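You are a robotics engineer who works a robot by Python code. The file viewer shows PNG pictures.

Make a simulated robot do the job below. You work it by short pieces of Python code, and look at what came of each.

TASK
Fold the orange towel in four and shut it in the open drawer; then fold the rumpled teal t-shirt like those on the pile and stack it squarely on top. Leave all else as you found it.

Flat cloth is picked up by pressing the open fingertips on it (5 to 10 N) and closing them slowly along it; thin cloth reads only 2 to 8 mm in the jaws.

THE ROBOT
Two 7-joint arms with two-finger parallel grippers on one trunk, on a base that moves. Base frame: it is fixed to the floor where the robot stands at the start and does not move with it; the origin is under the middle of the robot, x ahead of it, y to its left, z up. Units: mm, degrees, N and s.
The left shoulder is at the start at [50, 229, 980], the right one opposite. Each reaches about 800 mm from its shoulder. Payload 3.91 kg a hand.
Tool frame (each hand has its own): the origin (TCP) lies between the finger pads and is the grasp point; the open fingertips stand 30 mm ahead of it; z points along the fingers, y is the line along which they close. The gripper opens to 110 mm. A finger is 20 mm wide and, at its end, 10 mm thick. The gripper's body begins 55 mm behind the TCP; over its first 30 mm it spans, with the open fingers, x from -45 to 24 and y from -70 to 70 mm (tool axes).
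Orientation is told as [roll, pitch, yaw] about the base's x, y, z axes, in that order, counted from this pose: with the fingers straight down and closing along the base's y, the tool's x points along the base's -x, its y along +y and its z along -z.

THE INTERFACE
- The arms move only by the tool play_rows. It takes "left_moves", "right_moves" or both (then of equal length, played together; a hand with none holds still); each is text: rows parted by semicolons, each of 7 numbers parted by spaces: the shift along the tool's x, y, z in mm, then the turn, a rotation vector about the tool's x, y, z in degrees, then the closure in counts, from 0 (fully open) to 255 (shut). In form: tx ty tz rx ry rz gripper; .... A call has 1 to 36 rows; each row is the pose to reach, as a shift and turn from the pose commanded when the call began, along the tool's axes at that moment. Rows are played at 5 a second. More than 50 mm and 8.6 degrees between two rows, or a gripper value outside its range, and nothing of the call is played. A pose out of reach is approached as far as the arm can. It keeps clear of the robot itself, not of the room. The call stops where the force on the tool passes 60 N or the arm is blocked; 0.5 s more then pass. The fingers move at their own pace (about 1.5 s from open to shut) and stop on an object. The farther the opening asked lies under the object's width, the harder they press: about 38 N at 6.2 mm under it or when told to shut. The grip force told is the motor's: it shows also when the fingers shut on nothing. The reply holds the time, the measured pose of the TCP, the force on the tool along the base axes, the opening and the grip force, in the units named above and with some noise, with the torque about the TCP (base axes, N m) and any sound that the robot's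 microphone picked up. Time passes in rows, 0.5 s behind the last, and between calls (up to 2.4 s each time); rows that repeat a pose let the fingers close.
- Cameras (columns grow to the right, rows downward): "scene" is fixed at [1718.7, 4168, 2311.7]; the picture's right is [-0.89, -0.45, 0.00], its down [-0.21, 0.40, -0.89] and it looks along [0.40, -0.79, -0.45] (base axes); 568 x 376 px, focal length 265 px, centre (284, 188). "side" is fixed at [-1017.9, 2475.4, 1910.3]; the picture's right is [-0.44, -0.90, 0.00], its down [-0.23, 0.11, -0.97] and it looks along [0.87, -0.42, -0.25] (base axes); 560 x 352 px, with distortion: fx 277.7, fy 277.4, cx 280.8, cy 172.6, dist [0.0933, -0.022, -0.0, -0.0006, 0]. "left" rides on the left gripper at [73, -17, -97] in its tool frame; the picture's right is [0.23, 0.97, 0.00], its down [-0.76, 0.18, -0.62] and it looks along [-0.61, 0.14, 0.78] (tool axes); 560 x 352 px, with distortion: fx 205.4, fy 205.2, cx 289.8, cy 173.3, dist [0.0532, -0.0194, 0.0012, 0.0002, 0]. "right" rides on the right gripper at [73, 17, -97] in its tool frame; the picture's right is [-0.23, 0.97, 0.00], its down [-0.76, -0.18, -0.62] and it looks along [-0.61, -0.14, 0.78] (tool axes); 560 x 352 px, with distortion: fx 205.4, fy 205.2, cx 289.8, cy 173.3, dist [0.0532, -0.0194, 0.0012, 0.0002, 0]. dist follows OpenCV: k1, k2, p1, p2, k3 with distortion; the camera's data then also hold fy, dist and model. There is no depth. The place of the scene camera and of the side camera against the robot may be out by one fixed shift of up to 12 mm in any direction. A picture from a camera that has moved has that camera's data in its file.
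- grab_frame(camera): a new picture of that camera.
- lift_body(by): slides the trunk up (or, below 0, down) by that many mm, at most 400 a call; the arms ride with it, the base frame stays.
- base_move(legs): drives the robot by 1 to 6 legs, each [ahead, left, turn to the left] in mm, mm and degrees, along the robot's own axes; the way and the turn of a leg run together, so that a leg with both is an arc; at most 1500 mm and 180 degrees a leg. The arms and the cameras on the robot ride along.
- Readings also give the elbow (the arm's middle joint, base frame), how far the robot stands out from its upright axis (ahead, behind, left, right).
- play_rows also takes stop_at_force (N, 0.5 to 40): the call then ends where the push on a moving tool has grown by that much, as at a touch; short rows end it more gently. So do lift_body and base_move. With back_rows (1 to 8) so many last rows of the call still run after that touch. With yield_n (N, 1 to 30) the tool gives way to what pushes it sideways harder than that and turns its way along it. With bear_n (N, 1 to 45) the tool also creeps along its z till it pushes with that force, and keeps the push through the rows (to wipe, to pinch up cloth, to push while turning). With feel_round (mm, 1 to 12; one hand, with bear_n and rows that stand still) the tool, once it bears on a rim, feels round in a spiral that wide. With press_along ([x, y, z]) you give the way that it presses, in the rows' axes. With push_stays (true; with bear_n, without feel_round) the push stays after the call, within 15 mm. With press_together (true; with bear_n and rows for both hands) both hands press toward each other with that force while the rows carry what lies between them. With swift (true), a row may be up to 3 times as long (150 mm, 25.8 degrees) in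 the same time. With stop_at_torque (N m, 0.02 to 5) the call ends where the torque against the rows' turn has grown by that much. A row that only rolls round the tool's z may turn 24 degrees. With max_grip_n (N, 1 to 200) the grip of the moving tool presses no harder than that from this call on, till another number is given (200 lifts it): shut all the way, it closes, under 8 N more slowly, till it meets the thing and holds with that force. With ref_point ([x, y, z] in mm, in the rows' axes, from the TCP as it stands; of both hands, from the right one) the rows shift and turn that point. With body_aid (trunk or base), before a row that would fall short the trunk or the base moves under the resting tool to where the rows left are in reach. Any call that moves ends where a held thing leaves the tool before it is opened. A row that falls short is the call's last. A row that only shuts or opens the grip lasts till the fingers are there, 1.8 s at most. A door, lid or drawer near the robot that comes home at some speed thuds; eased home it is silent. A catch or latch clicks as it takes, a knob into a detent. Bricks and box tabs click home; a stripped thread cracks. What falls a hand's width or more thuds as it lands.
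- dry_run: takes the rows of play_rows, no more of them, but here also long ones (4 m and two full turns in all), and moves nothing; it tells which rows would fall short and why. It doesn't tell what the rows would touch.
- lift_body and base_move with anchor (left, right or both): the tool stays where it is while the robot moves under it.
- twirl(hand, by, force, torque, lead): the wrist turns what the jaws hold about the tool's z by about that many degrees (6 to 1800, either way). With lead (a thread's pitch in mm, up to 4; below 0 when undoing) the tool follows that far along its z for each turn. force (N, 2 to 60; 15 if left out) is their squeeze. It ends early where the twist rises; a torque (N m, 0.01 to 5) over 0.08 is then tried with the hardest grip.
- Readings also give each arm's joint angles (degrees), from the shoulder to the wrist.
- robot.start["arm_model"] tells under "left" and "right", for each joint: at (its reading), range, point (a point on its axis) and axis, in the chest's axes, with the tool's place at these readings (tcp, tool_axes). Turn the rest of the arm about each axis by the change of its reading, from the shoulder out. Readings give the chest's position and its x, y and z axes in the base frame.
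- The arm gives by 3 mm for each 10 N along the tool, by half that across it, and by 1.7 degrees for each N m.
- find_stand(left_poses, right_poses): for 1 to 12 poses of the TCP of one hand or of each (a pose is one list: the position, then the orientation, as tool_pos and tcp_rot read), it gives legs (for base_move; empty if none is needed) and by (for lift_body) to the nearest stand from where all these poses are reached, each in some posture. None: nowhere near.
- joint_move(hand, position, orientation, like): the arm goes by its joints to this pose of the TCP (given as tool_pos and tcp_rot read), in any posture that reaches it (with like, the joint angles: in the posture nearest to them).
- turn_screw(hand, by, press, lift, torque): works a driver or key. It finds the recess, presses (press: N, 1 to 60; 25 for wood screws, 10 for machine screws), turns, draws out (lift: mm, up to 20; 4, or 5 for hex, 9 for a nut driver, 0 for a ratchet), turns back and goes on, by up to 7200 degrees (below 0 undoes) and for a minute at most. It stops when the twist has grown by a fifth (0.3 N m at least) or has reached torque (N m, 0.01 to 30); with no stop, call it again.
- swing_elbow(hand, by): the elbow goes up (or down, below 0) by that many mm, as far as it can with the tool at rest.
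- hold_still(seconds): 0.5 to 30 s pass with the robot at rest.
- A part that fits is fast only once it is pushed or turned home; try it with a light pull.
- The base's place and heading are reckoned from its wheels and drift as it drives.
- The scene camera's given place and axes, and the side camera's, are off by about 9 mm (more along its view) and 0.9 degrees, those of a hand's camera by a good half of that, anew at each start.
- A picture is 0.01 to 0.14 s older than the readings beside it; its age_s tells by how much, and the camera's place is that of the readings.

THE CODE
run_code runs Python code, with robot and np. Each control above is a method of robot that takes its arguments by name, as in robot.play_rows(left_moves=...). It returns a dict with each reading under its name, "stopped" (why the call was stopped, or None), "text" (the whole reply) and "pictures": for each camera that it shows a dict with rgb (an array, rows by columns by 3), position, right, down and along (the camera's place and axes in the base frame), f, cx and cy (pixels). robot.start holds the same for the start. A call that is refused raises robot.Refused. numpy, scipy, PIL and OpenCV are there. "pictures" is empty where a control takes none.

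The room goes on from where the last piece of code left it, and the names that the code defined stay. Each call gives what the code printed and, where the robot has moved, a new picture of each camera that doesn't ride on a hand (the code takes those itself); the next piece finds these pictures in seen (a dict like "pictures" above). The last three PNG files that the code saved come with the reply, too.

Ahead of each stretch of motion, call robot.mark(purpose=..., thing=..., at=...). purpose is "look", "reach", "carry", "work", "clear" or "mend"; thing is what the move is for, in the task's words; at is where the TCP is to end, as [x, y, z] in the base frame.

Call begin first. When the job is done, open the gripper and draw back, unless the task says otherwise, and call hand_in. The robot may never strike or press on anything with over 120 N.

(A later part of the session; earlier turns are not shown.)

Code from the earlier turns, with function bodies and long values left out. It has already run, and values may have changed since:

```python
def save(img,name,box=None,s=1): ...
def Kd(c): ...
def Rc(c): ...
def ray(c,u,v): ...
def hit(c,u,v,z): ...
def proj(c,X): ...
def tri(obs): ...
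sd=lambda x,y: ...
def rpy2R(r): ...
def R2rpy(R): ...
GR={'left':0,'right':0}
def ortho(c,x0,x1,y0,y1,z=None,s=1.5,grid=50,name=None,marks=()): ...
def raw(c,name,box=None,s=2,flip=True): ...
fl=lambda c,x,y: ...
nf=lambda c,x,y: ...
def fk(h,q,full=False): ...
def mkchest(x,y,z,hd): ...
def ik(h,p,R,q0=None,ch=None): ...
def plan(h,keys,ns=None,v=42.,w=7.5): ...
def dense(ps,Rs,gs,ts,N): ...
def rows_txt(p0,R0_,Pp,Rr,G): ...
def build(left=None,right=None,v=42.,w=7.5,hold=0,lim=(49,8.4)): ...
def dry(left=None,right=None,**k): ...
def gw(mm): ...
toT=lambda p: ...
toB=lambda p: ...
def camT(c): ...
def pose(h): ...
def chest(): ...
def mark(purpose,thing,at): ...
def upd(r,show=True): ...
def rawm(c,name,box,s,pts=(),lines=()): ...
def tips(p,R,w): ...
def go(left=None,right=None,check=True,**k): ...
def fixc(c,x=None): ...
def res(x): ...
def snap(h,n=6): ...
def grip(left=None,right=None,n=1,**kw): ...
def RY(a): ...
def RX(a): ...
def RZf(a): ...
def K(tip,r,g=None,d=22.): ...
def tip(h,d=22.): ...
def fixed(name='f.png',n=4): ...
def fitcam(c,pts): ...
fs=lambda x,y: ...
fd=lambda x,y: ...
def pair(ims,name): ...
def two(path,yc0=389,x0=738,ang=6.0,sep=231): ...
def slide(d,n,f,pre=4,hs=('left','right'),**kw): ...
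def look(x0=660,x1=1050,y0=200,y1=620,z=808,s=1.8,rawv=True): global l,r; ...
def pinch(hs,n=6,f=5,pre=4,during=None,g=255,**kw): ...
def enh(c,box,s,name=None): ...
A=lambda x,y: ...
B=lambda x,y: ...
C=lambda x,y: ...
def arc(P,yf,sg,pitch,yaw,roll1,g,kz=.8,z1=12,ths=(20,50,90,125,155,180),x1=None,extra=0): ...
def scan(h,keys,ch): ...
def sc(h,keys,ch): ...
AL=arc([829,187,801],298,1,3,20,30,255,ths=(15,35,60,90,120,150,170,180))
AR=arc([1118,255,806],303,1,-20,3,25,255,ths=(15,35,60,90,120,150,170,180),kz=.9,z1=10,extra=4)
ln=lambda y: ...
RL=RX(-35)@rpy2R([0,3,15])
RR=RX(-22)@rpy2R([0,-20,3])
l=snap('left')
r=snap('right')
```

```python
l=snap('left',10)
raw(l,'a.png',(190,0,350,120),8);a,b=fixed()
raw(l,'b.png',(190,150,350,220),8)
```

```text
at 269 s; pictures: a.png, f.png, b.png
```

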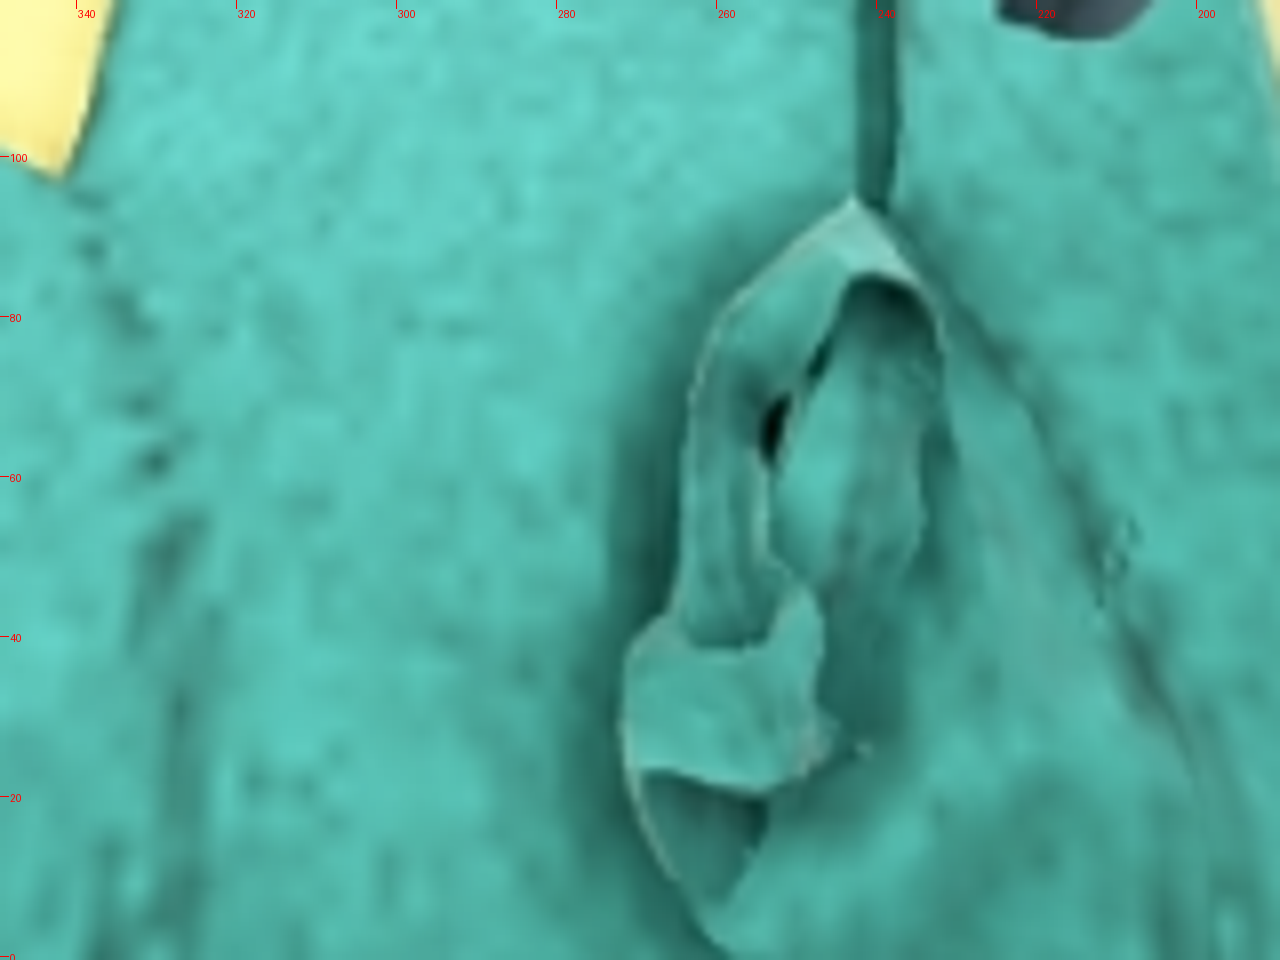

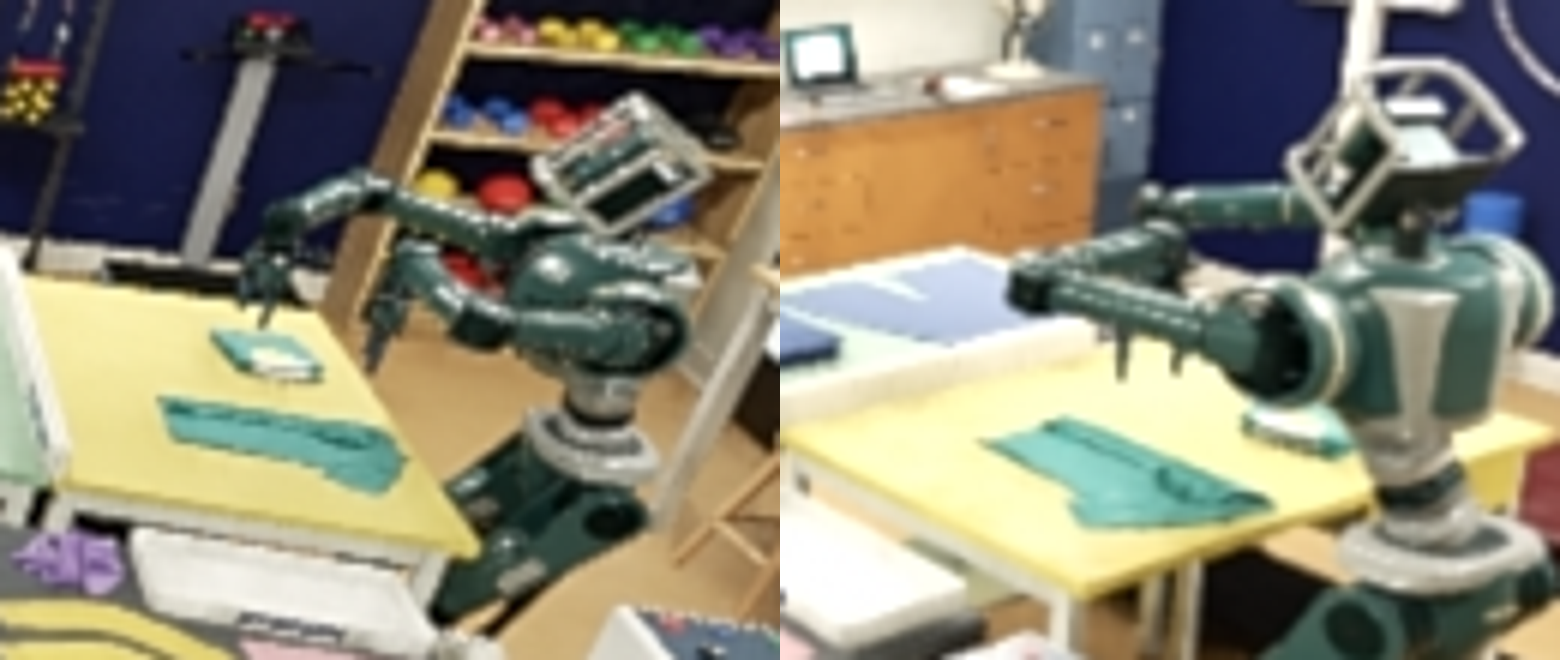

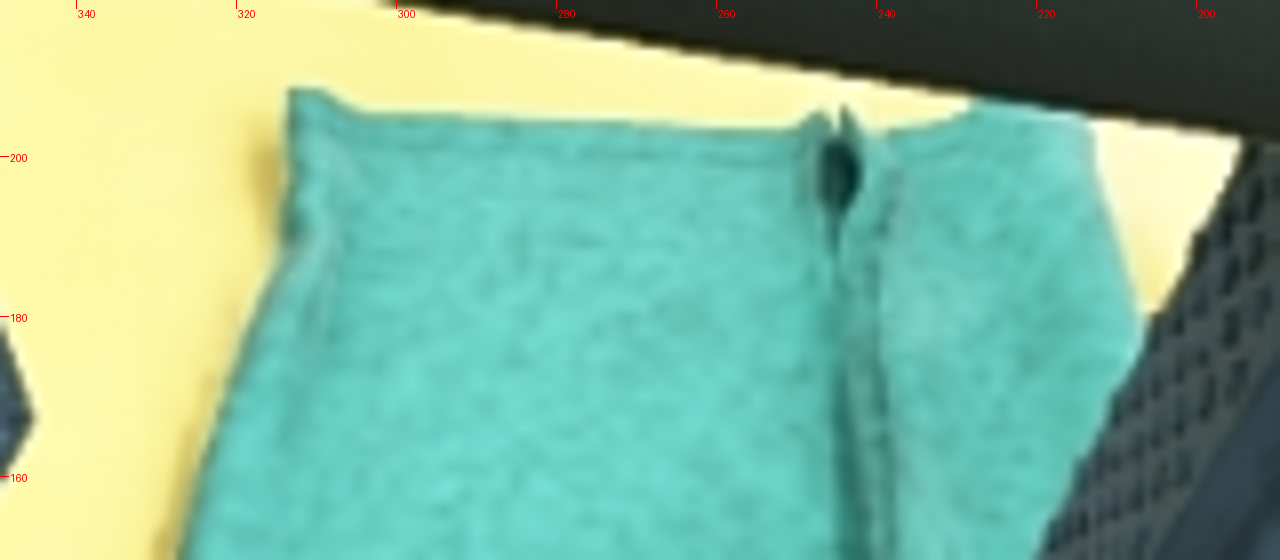

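```python
mark('reach','teal t-shirt left side',[845,600,890])
upd(robot.base_move(legs=[[0,32,0]]))
g=gw(50)
Rk=[K([900,335,900],[0,0,-15],g,30),K([838,345,830],[0,0,-28],g,30),K([836,362,811],[0,0,-28],g,30),K([838,420,810],[0,0,-28],g,30),K([840,480,809],[0,0,-28],g,30),K([843,530,850],[0,0,-26],gw(42),30),K([845,590,885],[0,3,-22],gw(42),30)]
Lk=[K([980,530,960],[0,-12,-8],gw(60),30),K([1060,535,910],[0,-20,-5],gw(40),30),K([1075,536,900],[0,-20,-5],gw(40),30),K([1085,537,890],[0,-20,-5],gw(40),30),K([1090,538,880],[0,-20,-5],gw(40),30),K([1095,538,872],[0,-20,-5],gw(40),30),K([1098,538,865],[0,-20,-3],gw(40),30)]
dry(Lk,Rk)
mark('work','teal t-shirt right cuff',[840,480,839])
go(Lk[:2],Rk[:2]);
go(Lk[2:],Rk[2:],v=22)
l=snap('left');r=snap('right')
pair([raw(l,None,s=1.4),raw(r,None,s=1.4)],'l.png')
pair([ortho(l,1000,1250,350,650,z=803,s=2.5),ortho(r,700,950,370,670,z=803,s=2.5)],'o.png')
```

```text
t 270.2 stopped None chestT [ 496.  408. 1171.] hd -0.3
  left [ 849.4  501.3 1030. ] [ 0.4 -0.1 -9.7] F [-0.  -0.4  0. ] w 91.1 0.1 q [  99.   35.  -90.  121.  -81.   91. -104.] el [ 809.  799. 1212.]
  right [1020.4  321.9 1030.3] [-0.1 -0.2 10.4] F [ 0.1 -0.   0.1] w 90.0 0.1 q [ 101.   22.  -98.   79.  -79.   88. -134.] el [ 837.   84. 1225.]
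dry 14 every row is in reach
t 272.1 stopped None chestT [ 496.  409. 1170.] hd -0.3
  left [1050.   536.6  938.2] [  0.1 -19.9  -5. ] F [-0.5 -0.4  0. ] w 40.3 0.1 q [  88.   32.  -97.   92. -109.   71. -121.] el [ 818.  788. 1160.]
  right [837.6 345.3 859.4] [  0.   -0.3 -28. ] F [ 0.4 -0.1  0.5] w 49.7 0.1 q [  88.   26. -111.  116. -103.   71.  -59.] el [ 834.   63. 1151.]
  >> left joints allow a turn about the tool's z of: [50.0, -330.0] | right joints allow a turn about the tool's z of: [250.0, -110.0]
t 275.2 stopped None chestT [ 496.  409. 1170.] hd -0.3
  left [1088.1  537.6  893.7] [ -0.1 -20.   -3.1] F [-0.4 -0.8  0.1] w 40.3 0.1 q [  84.   27.  -98.   79. -110.   66. -126.] el [ 828.  761. 1136.]
  right [846.1 589.3 915.9] [ -0.1   3.1 -22. ] F [ 0.2 -0.2  0.1] w 41.0 0.1 q [ 86. -17. -98.  73. -89.  82. -68.] el [ 836.  289. 1145.]
  >> left joints allow a turn about the tool's z of: [50.0, -290.0] | right joints allow a turn about the tool's z of: [240.0, -100.0]
at 275 s; pictures: scene, side, l.png, o.png
```

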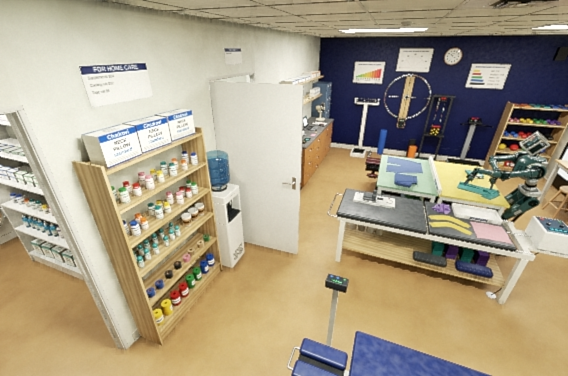

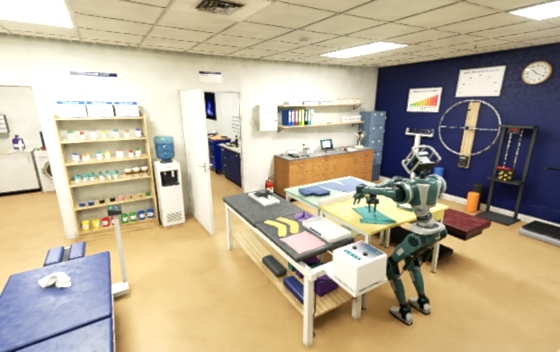

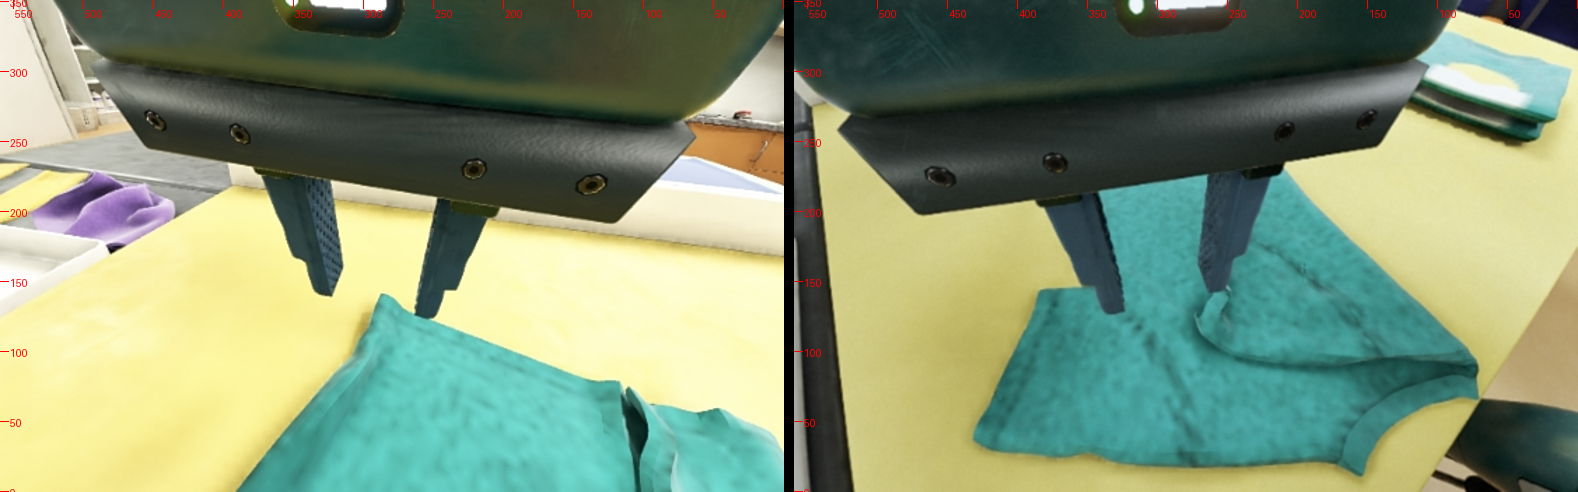

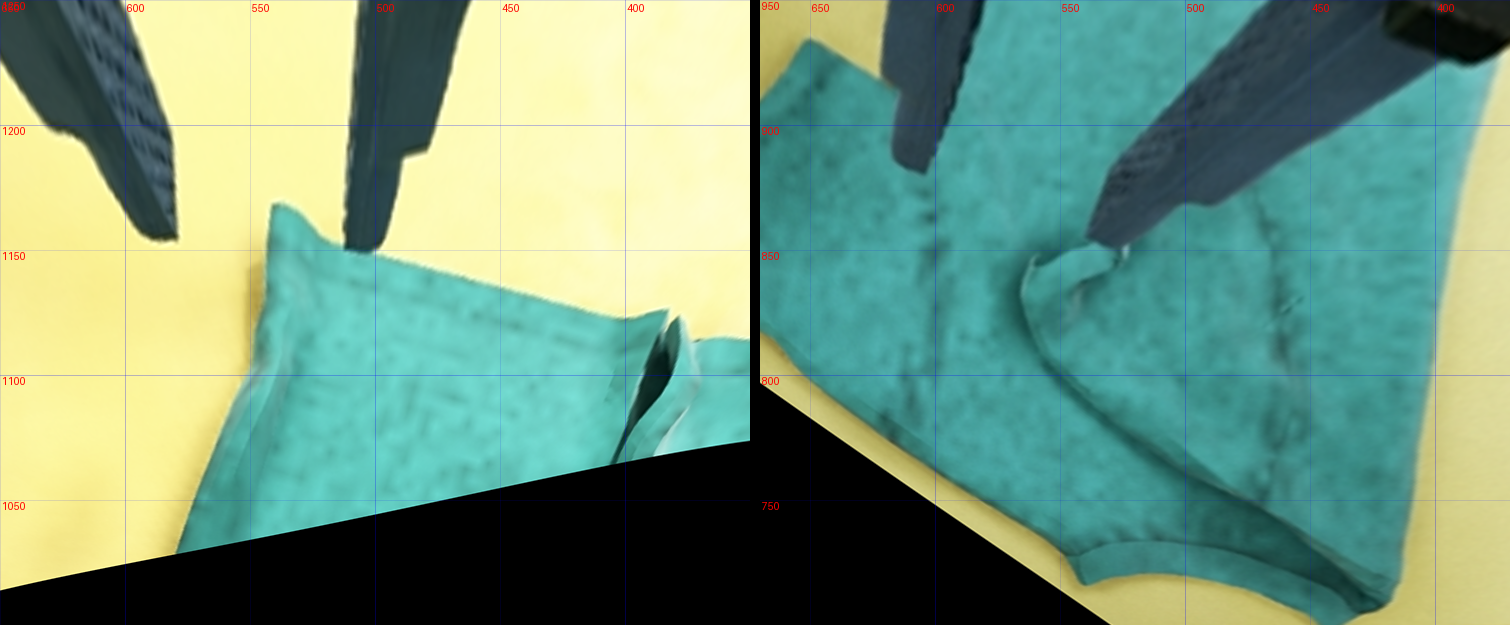

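```python
l=snap('left',10);r=snap('right',10)
ortho(r,660,1160,280,800,z=803,s=2,name='a.png')
ortho(l,960,1220,240,640,z=803,s=2.5,name='b.png')
a,b=fixed()
```

```text
at 275 s; pictures: a.png, b.png, f.png
```

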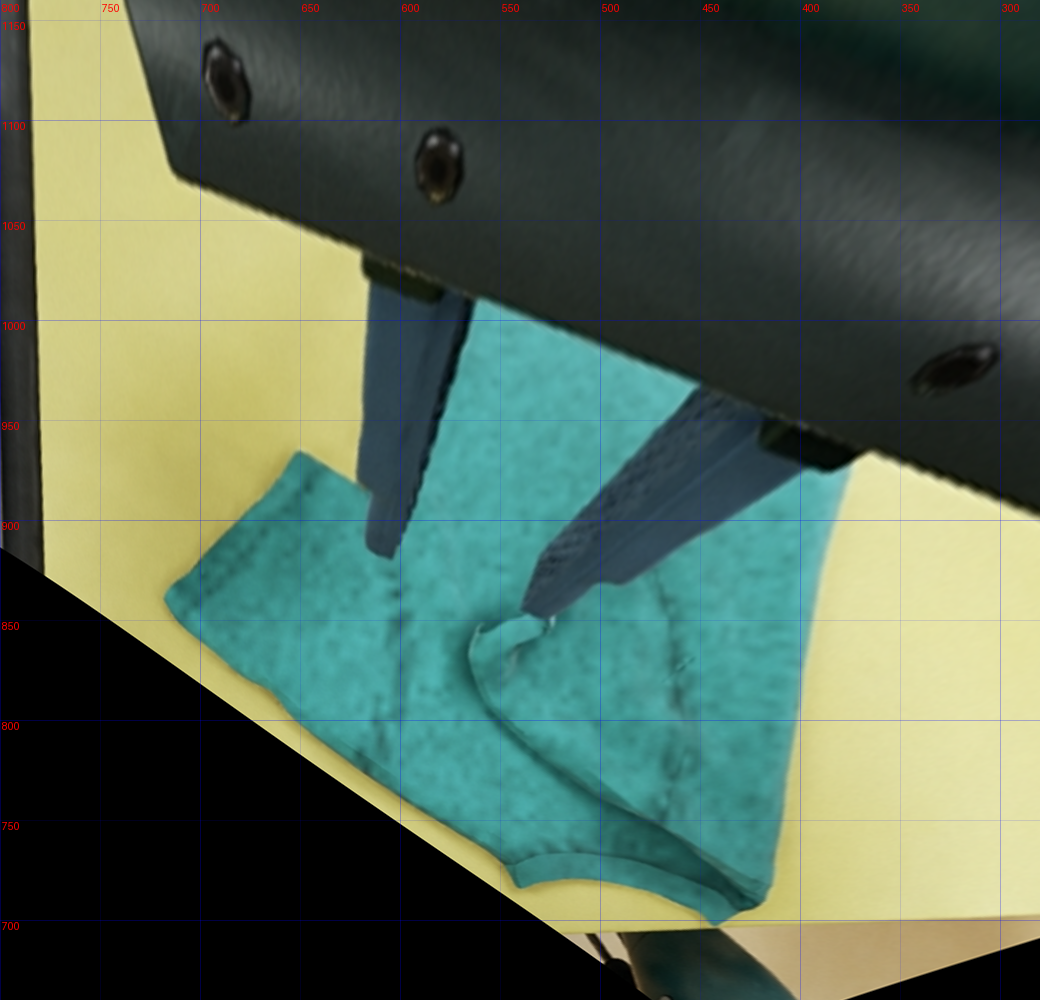

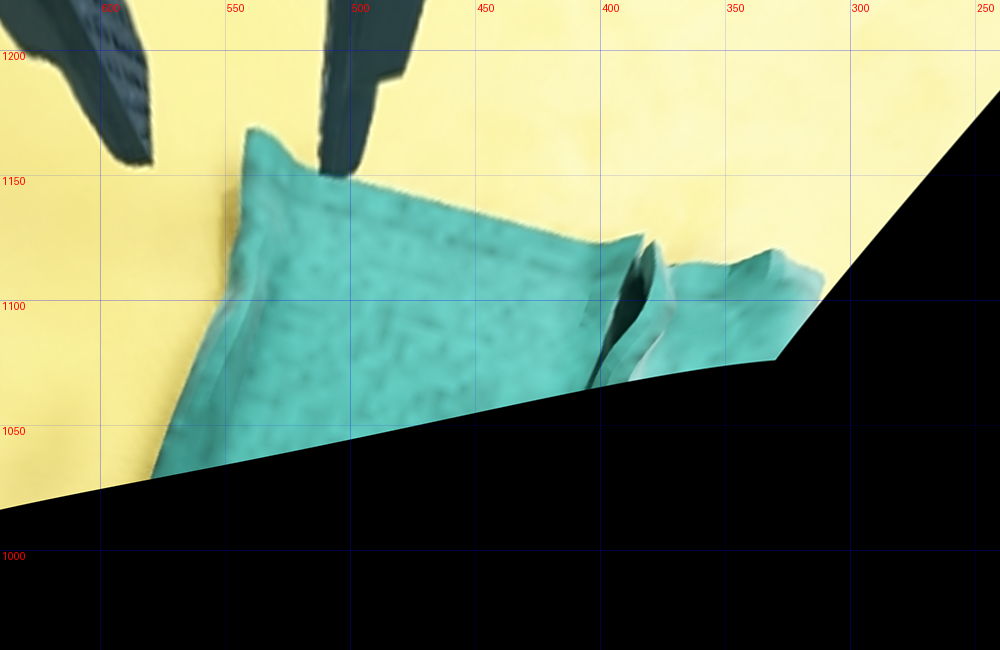

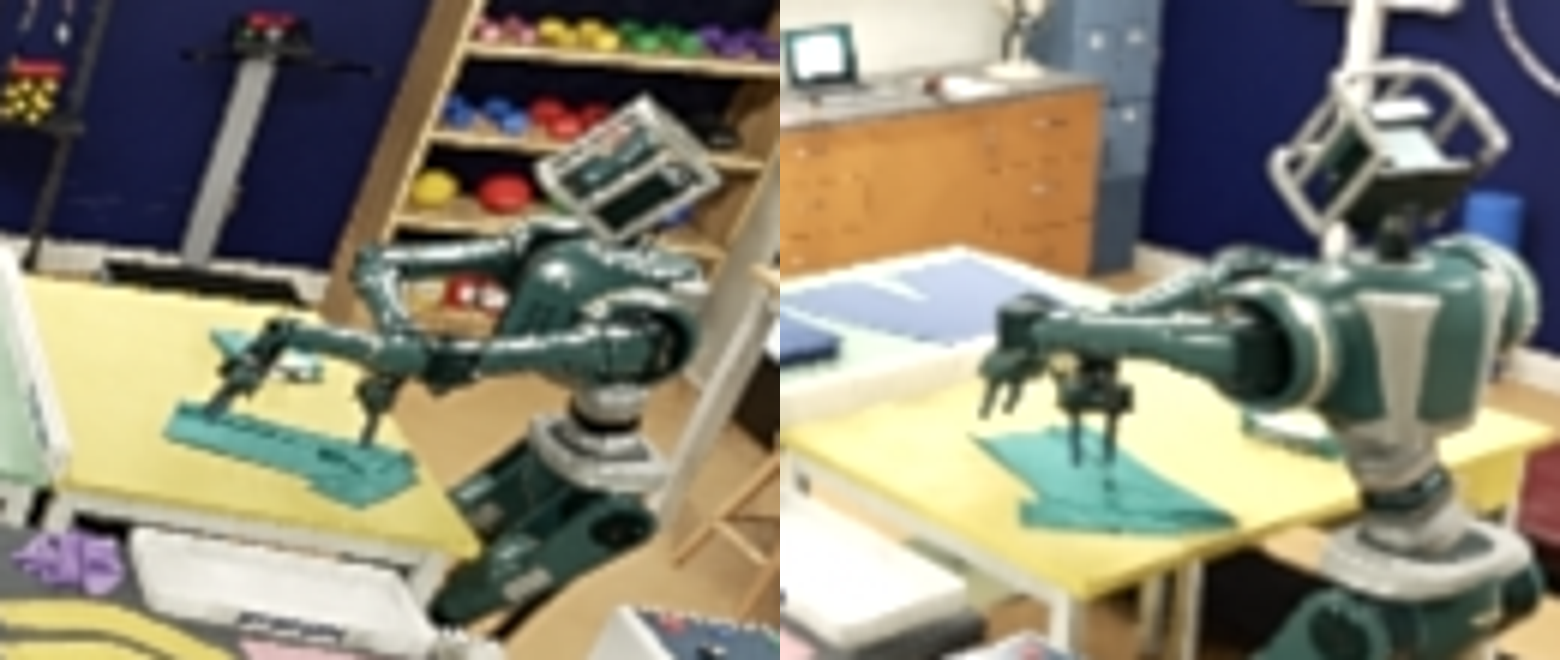

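```python
raw(r,'a.png',(60,60,300,200),6)
raw(l,'b.png',(0,0,200,110),7)
print(r['position'],l['position'])
```

```text
[ 788.63788888  626.61598943 1016.12621049] [985.73575088 524.72453979 958.76196822]
at 275 s; pictures: a.png, b.png
```

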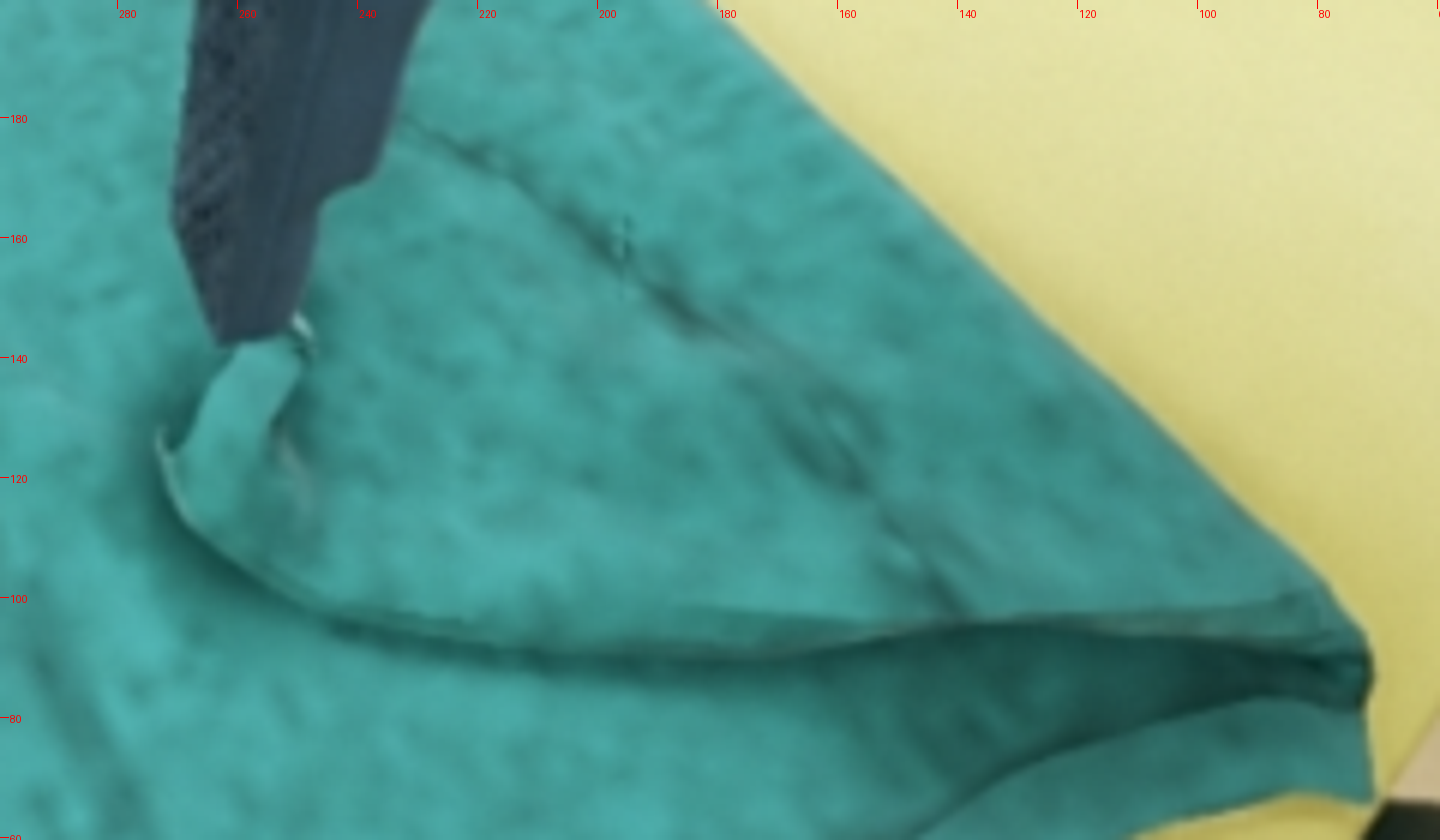

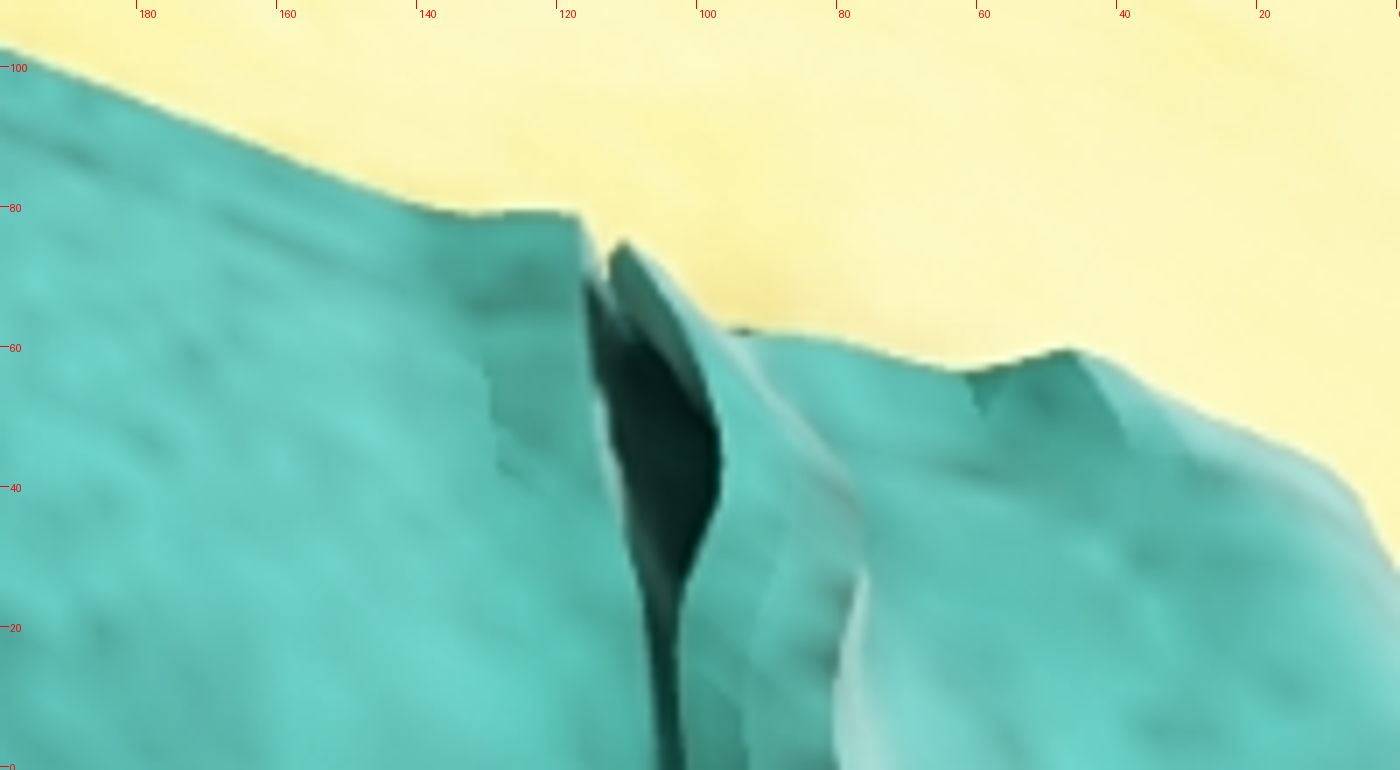

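```python
U=np.array([.968,-.25,0]);Nn=np.array([.25,.968,0])
S=lambda u,n,z:U*u+Nn*n+[0,0,z]
Lk=[K([1000,640,900],[0,-10,-3],255,30),K(S(692,852,850),[0,0,-5],255,30),K(S(692,852,803),[0,0,-5],255,30)]
Rk=[K([835,500,890],[0,0,-65],0,30),K(S(692,640,850),[0,0,-104],0,30),K(S(692,640,808),[0,0,-104],0,30)]
dry(Lk+[Lk[-1]],Rk+[K(S(692,586,805),[0,0,-104],0,30)])
mark('mend','teal t-shirt right flap',S(692,612,836))
go(Lk,Rk)
l0=snap('left');r0=snap('right')
slide({'left':[0,0,0],'right':-Nn*26},5,4,pre=4)
l=snap('left');r=snap('right')
pair([raw(r0,None,s=1.4),raw(r,None,s=1.4)],'l.png')
pair([ortho(r0,680,980,280,560,z=806,s=2.5),ortho(r,680,980,280,560,z=806,s=2.5)],'o.png')
pair([raw(l0,None,s=1.4),raw(l,None,s=1.4)],'a.png')
```

```text
dry 15 every row is in reach
t 278.4 stopped None chestT [ 496.  409. 1171.] hd -0.3
  left [882.  651.7 832. ] [ 0.2 -0.1 -5.1] F [-0.3 -0.6  0.3] w 0.0 29.6 q [  78.   57. -104.  114. -107.   71. -124.] el [ 727.  887. 1127.]
  right [830.2 447.1 837.6] [   0.     0.1 -104. ] F [ 0.2 -0.2  0.8] w 110.2 0.1 q [  80.    8. -107.  102. -104.   75.   22.] el [ 850.  159. 1112.]
  >> left joints allow a turn about the tool's z of: [50.0, -300.0] | right joints allow a turn about the tool's z of: [180.0, -190.0]
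t 280.6 stopped None chestT [ 496.  409. 1171.] hd -0.3
  left [882.2 651.1 830.6] [ 0.1 -0.2 -5.2] F [-0.8 -0.5  4.6] w 0.0 29.5 q [  78.   57. -104.  113. -107.   70. -124.] el [ 728.  886. 1127.]
  right [823.5 422.6 835.6] [   0.1    0.4 -103.9] F [0.8 2.2 3.1] w 110.2 0.0 q [  80.   12. -108.  107. -106.   74.   23.] el [ 847.  135. 1113.]
  >> left joints allow a turn about the tool's z of: [50.0, -300.0] | right joints allow a turn about the tool's z of: [170.0, -190.0]
at 281 s; pictures: scene, side, l.png, o.png, a.png
```

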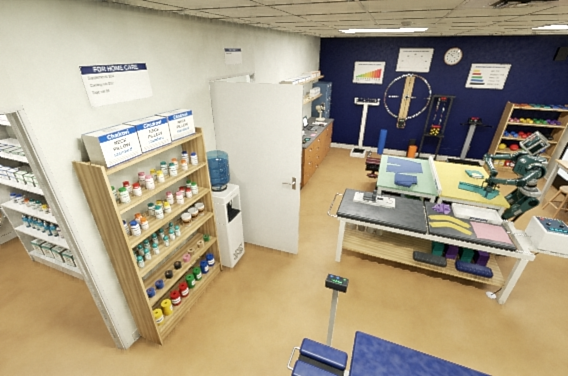

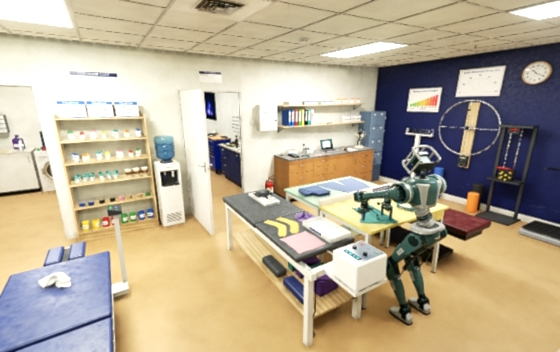

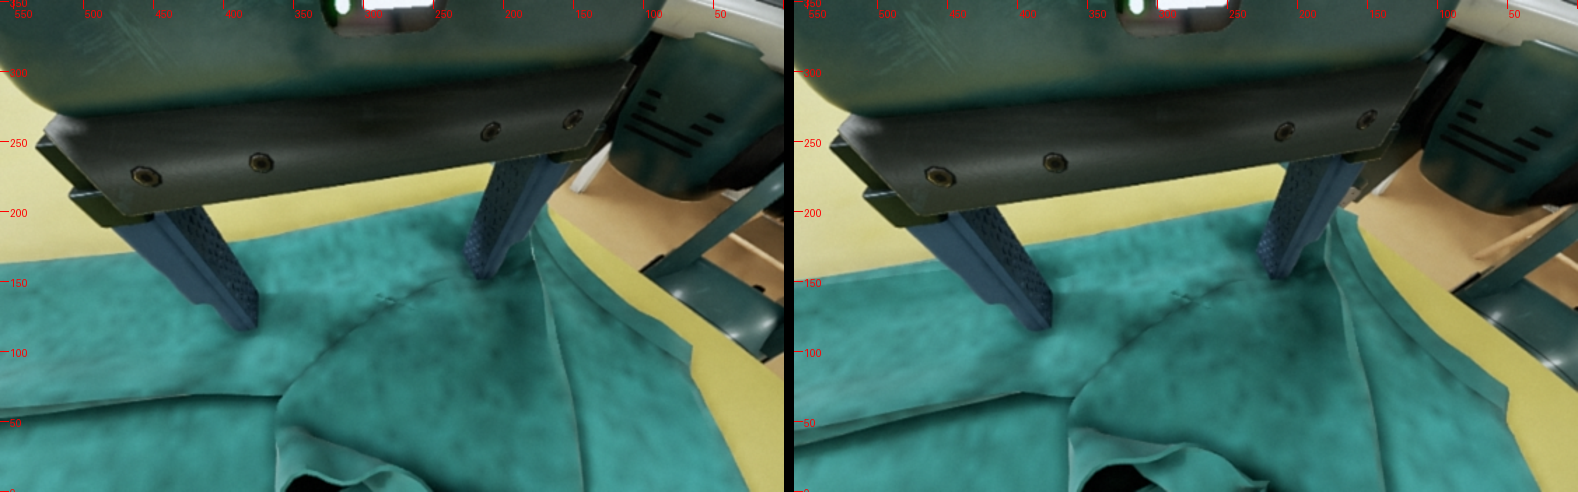

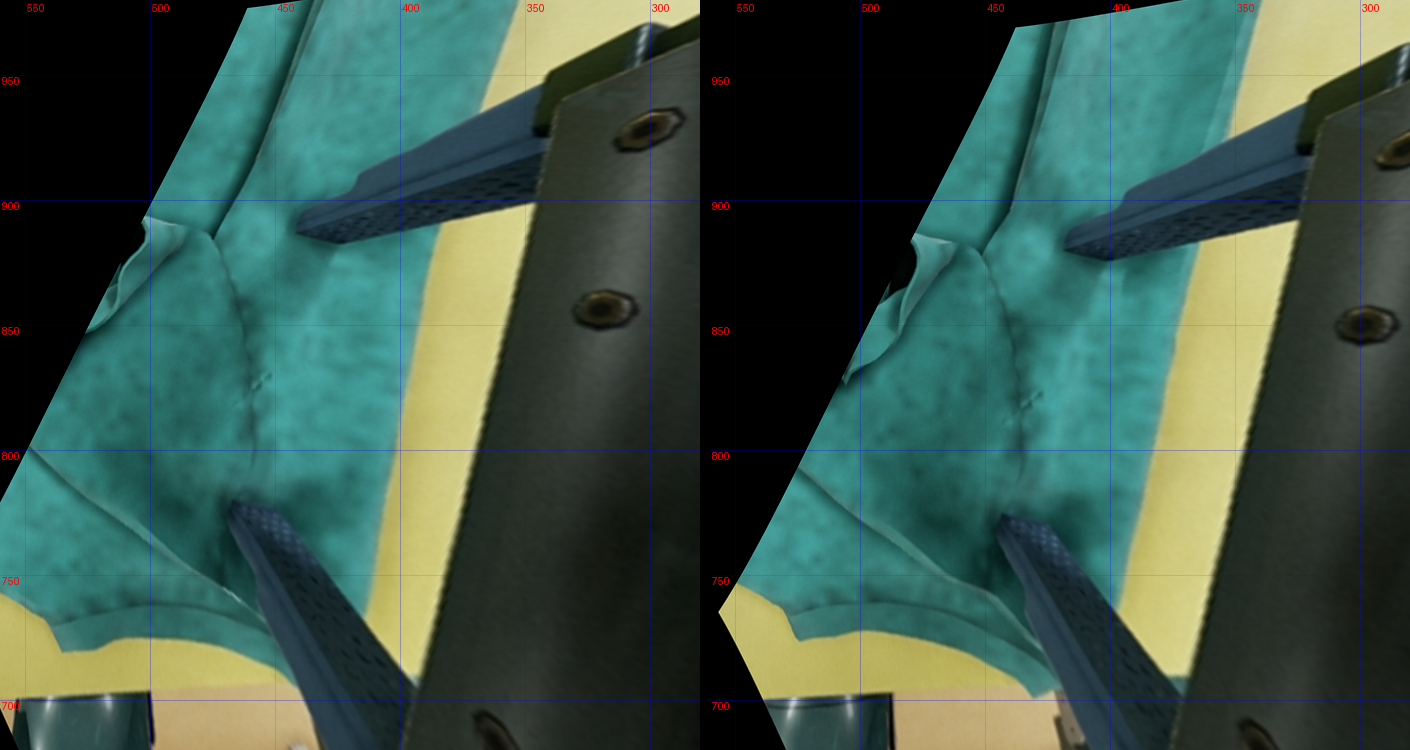

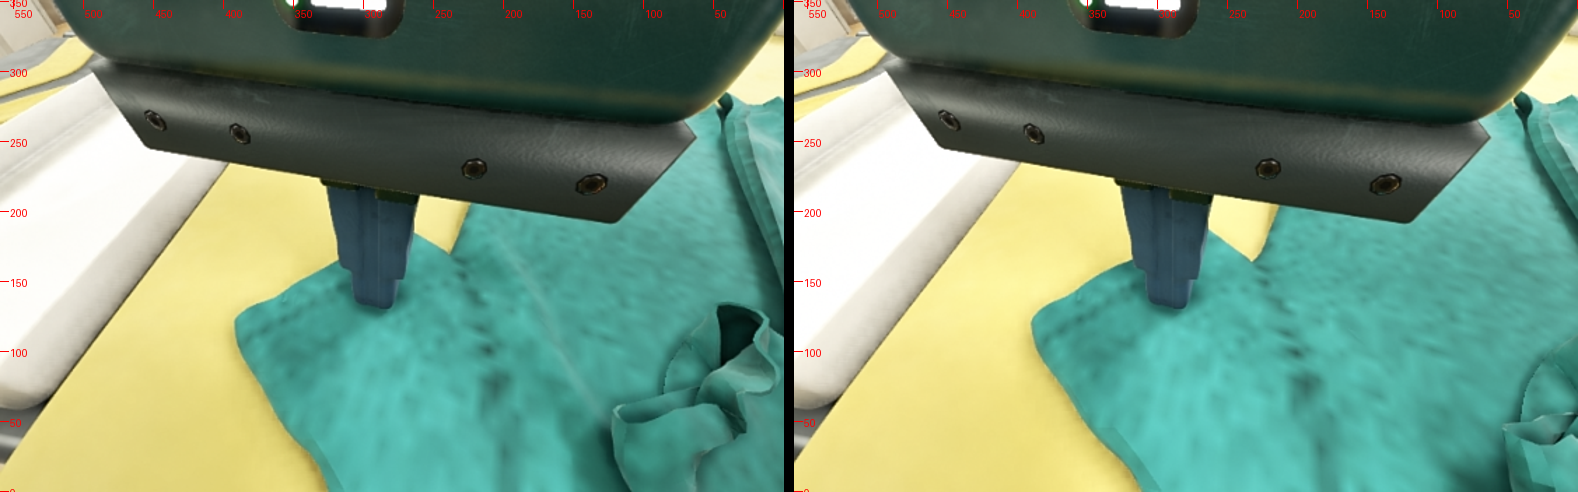

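```python
slide({'left':[0,0,0],'right':-Nn*36},7,3.5,pre=0)
l=snap('left');r=snap('right')
pair([raw(l,None,s=1.4),raw(r,None,s=1.4)],'l.png')
ortho(r,680,1000,250,560,z=806,s=2.5,name='o.png');a,b=fixed()
```

```text
t 282.4 stopped None chestT [ 496.  409. 1171.] hd -0.3
  left [882.1 650.9 830.7] [ 0.1 -0.2 -5.2] F [-0.3 -1.5  3. ] w 0.0 29.4 q [  78.   57. -104.  114. -107.   70. -124.] el [ 728.  886. 1127.]
  right [814.8 387.9 835.9] [   0.1    0.4 -103.9] F [0.5 2.1 2.9] w 110.2 0.3 q [  81.   18. -109.  113. -108.   73.   23.] el [ 841.  101. 1116.]
  >> left joints allow a turn about the tool's z of: [50.0, -300.0] | right joints allow a turn about the tool's z of: [170.0, -200.0]
at 282 s; pictures: scene, side, l.png, o.png, f.png
```

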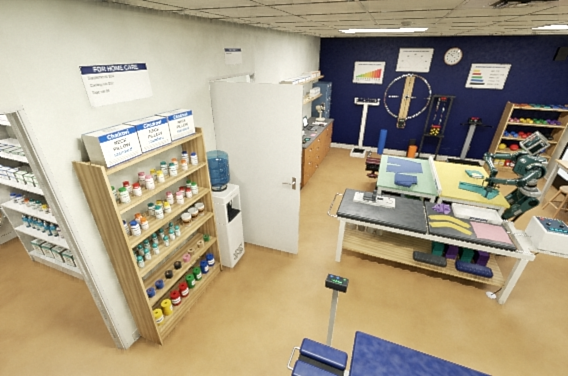

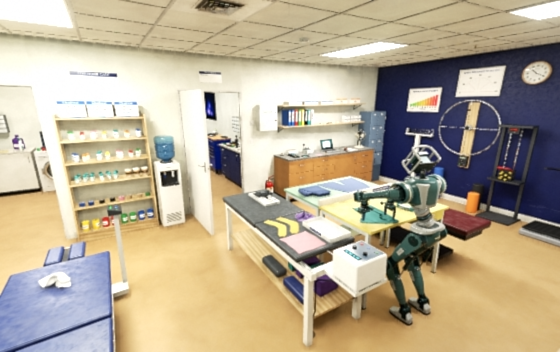

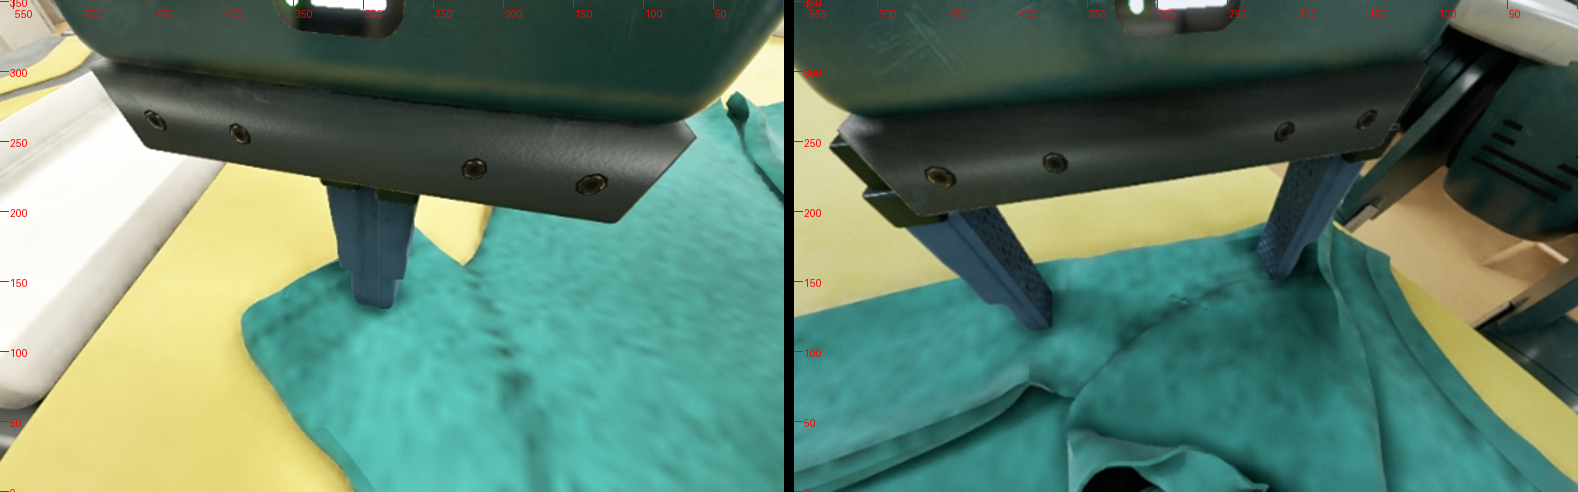

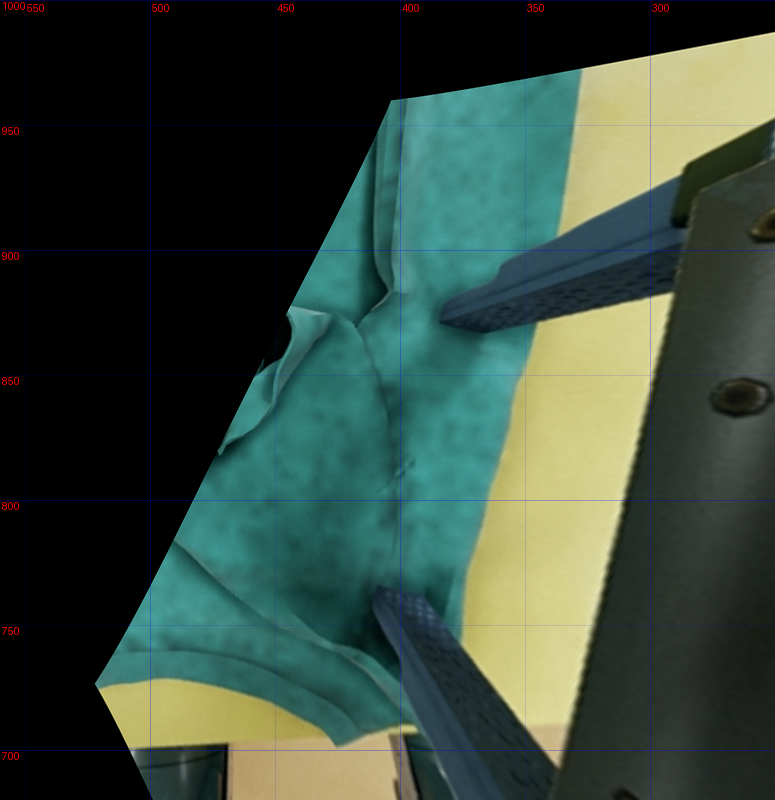

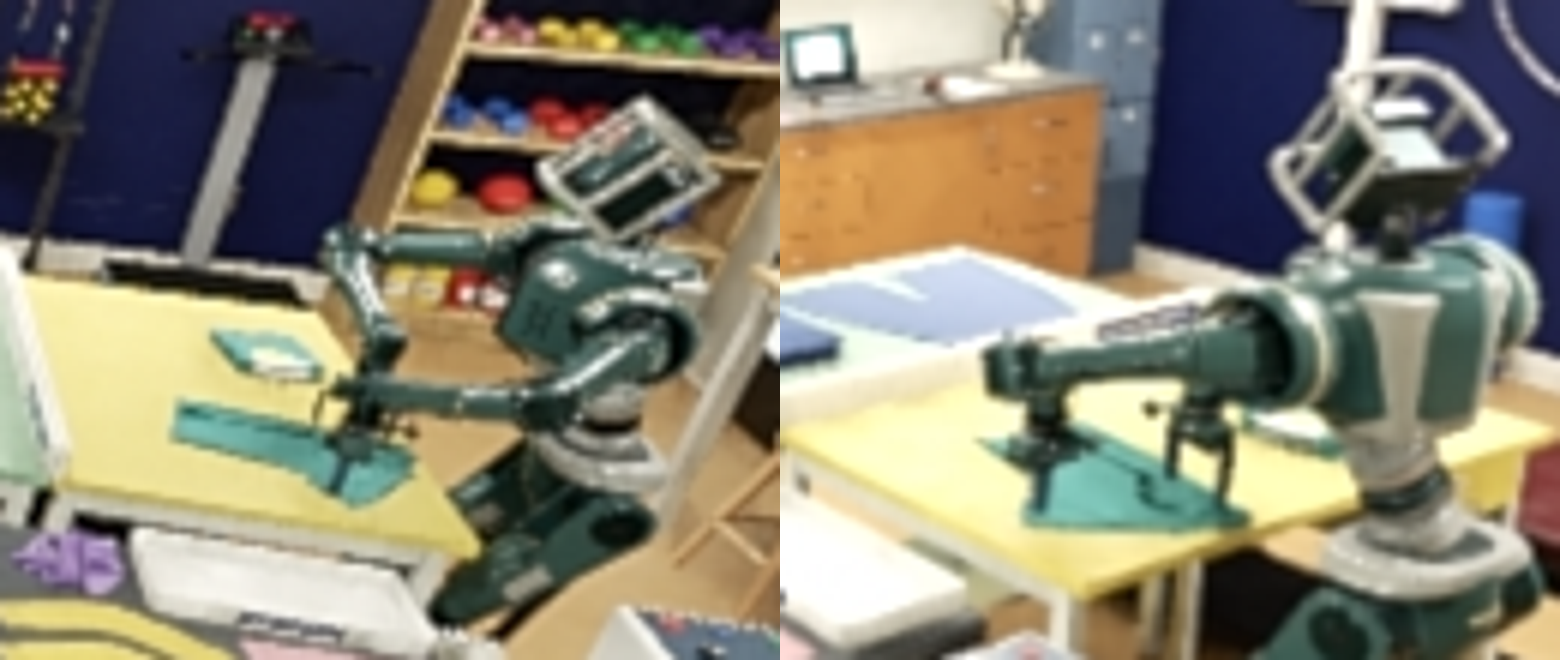

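```python
def rotslide(c,ang,n,f,rot={'left':1,'right':1},tr=(0,0,0)):
    a={}
    for h in ('left','right'):
        p,R=pose(h);rows=[]
        for i in range(n):
            t=ang*(i+1)/n;Q=RZf(t);cc=np.array([c[0],c[1],p[2]])
            d=R.T@(cc+Q@(p-cc)+np.array(tr)*(i+1)/n-p);rv=R.T@np.array([0,0,t*rot[h]])
            rows.append('%.1f %.1f %.1f %.2f %.2f %.2f %d'%(*d,*rv,GR[h]))
        a[h+'_moves']='; '.join(rows)
    return upd(robot.play_rows(**a,bear_n=f))
mark('mend','teal t-shirt',[823,324,836])
rotslide((1122,385),12,8,3.5,tr=(3,0,0))
tl=tip('left',30);tr=tip('right',30)
mark('reach','teal t-shirt left side',[845,590,915])
go([K(tl+[0,0,30],[0,0,7],255,30),K([950,600,930],[0,-10,0],gw(40),30),K([1080,545,900],[0,-20,-3],gw(40),30)],
   [K(tr+[0,0,30],[0,0,-92],0,30),K([815,400,920],[0,0,-55],gw(70),30),K([815,480,950],[0,0,-22],gw(44),30)])
l=snap('left');r=snap('right')
pair([raw(l,None,s=1.4),raw(r,None,s=1.4)],'l.png')
pair([ortho(l,960,1260,260,680,z=803,s=1.9),ortho(r,680,1080,260,680,z=803,s=1.9)],'o.png')
```

```text
t 284.5 stopped None chestT [ 496.  409. 1171.] hd -0.3
  left [835.6 595.9 830.9] [ 0.2 -0.2  6.8] F [ 1.  -0.8  2.6] w 0.0 29.4 q [  74.   51. -104.  122. -113.   74.  -98.] el [ 746.  868. 1110.]
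  right [823.7 322.9 835.5] [  0.2   0.2 -91.9] F [-0.   1.6  3.1] w 110.2 0.0 q [  83.   30. -113.  119. -109.   70.    5.] el [ 821.   41. 1132.]
  >> left joints allow a turn about the tool's z of: [80.0, -280.0] | right joints allow a turn about the tool's z of: [190.0, -180.0]
t 287.4 stopped None chestT [ 496.  409. 1171.] hd -0.3
  left [1070.1  546.4  926.3] [ -0.2 -20.   -2.9] F [-0.6 -0.6 -0.1] w 40.3 0.2 q [  85.   32.  -94.   86. -110.   71. -124.] el [ 820.  783. 1145.]
  right [816.3 480.5 978.7] [ -0.5   0.3 -22.3] F [0.3 0.1 0.1] w 45.7 0.1 q [ 96.   3. -96. 104. -85.  83. -57.] el [ 855.  185. 1203.]
  >> left joints allow a turn about the tool's z of: [50.0, -330.0] | right joints allow a turn about the tool's z of: [230.0, -110.0]
at 287 s; pictures: scene, side, l.png, o.png
```

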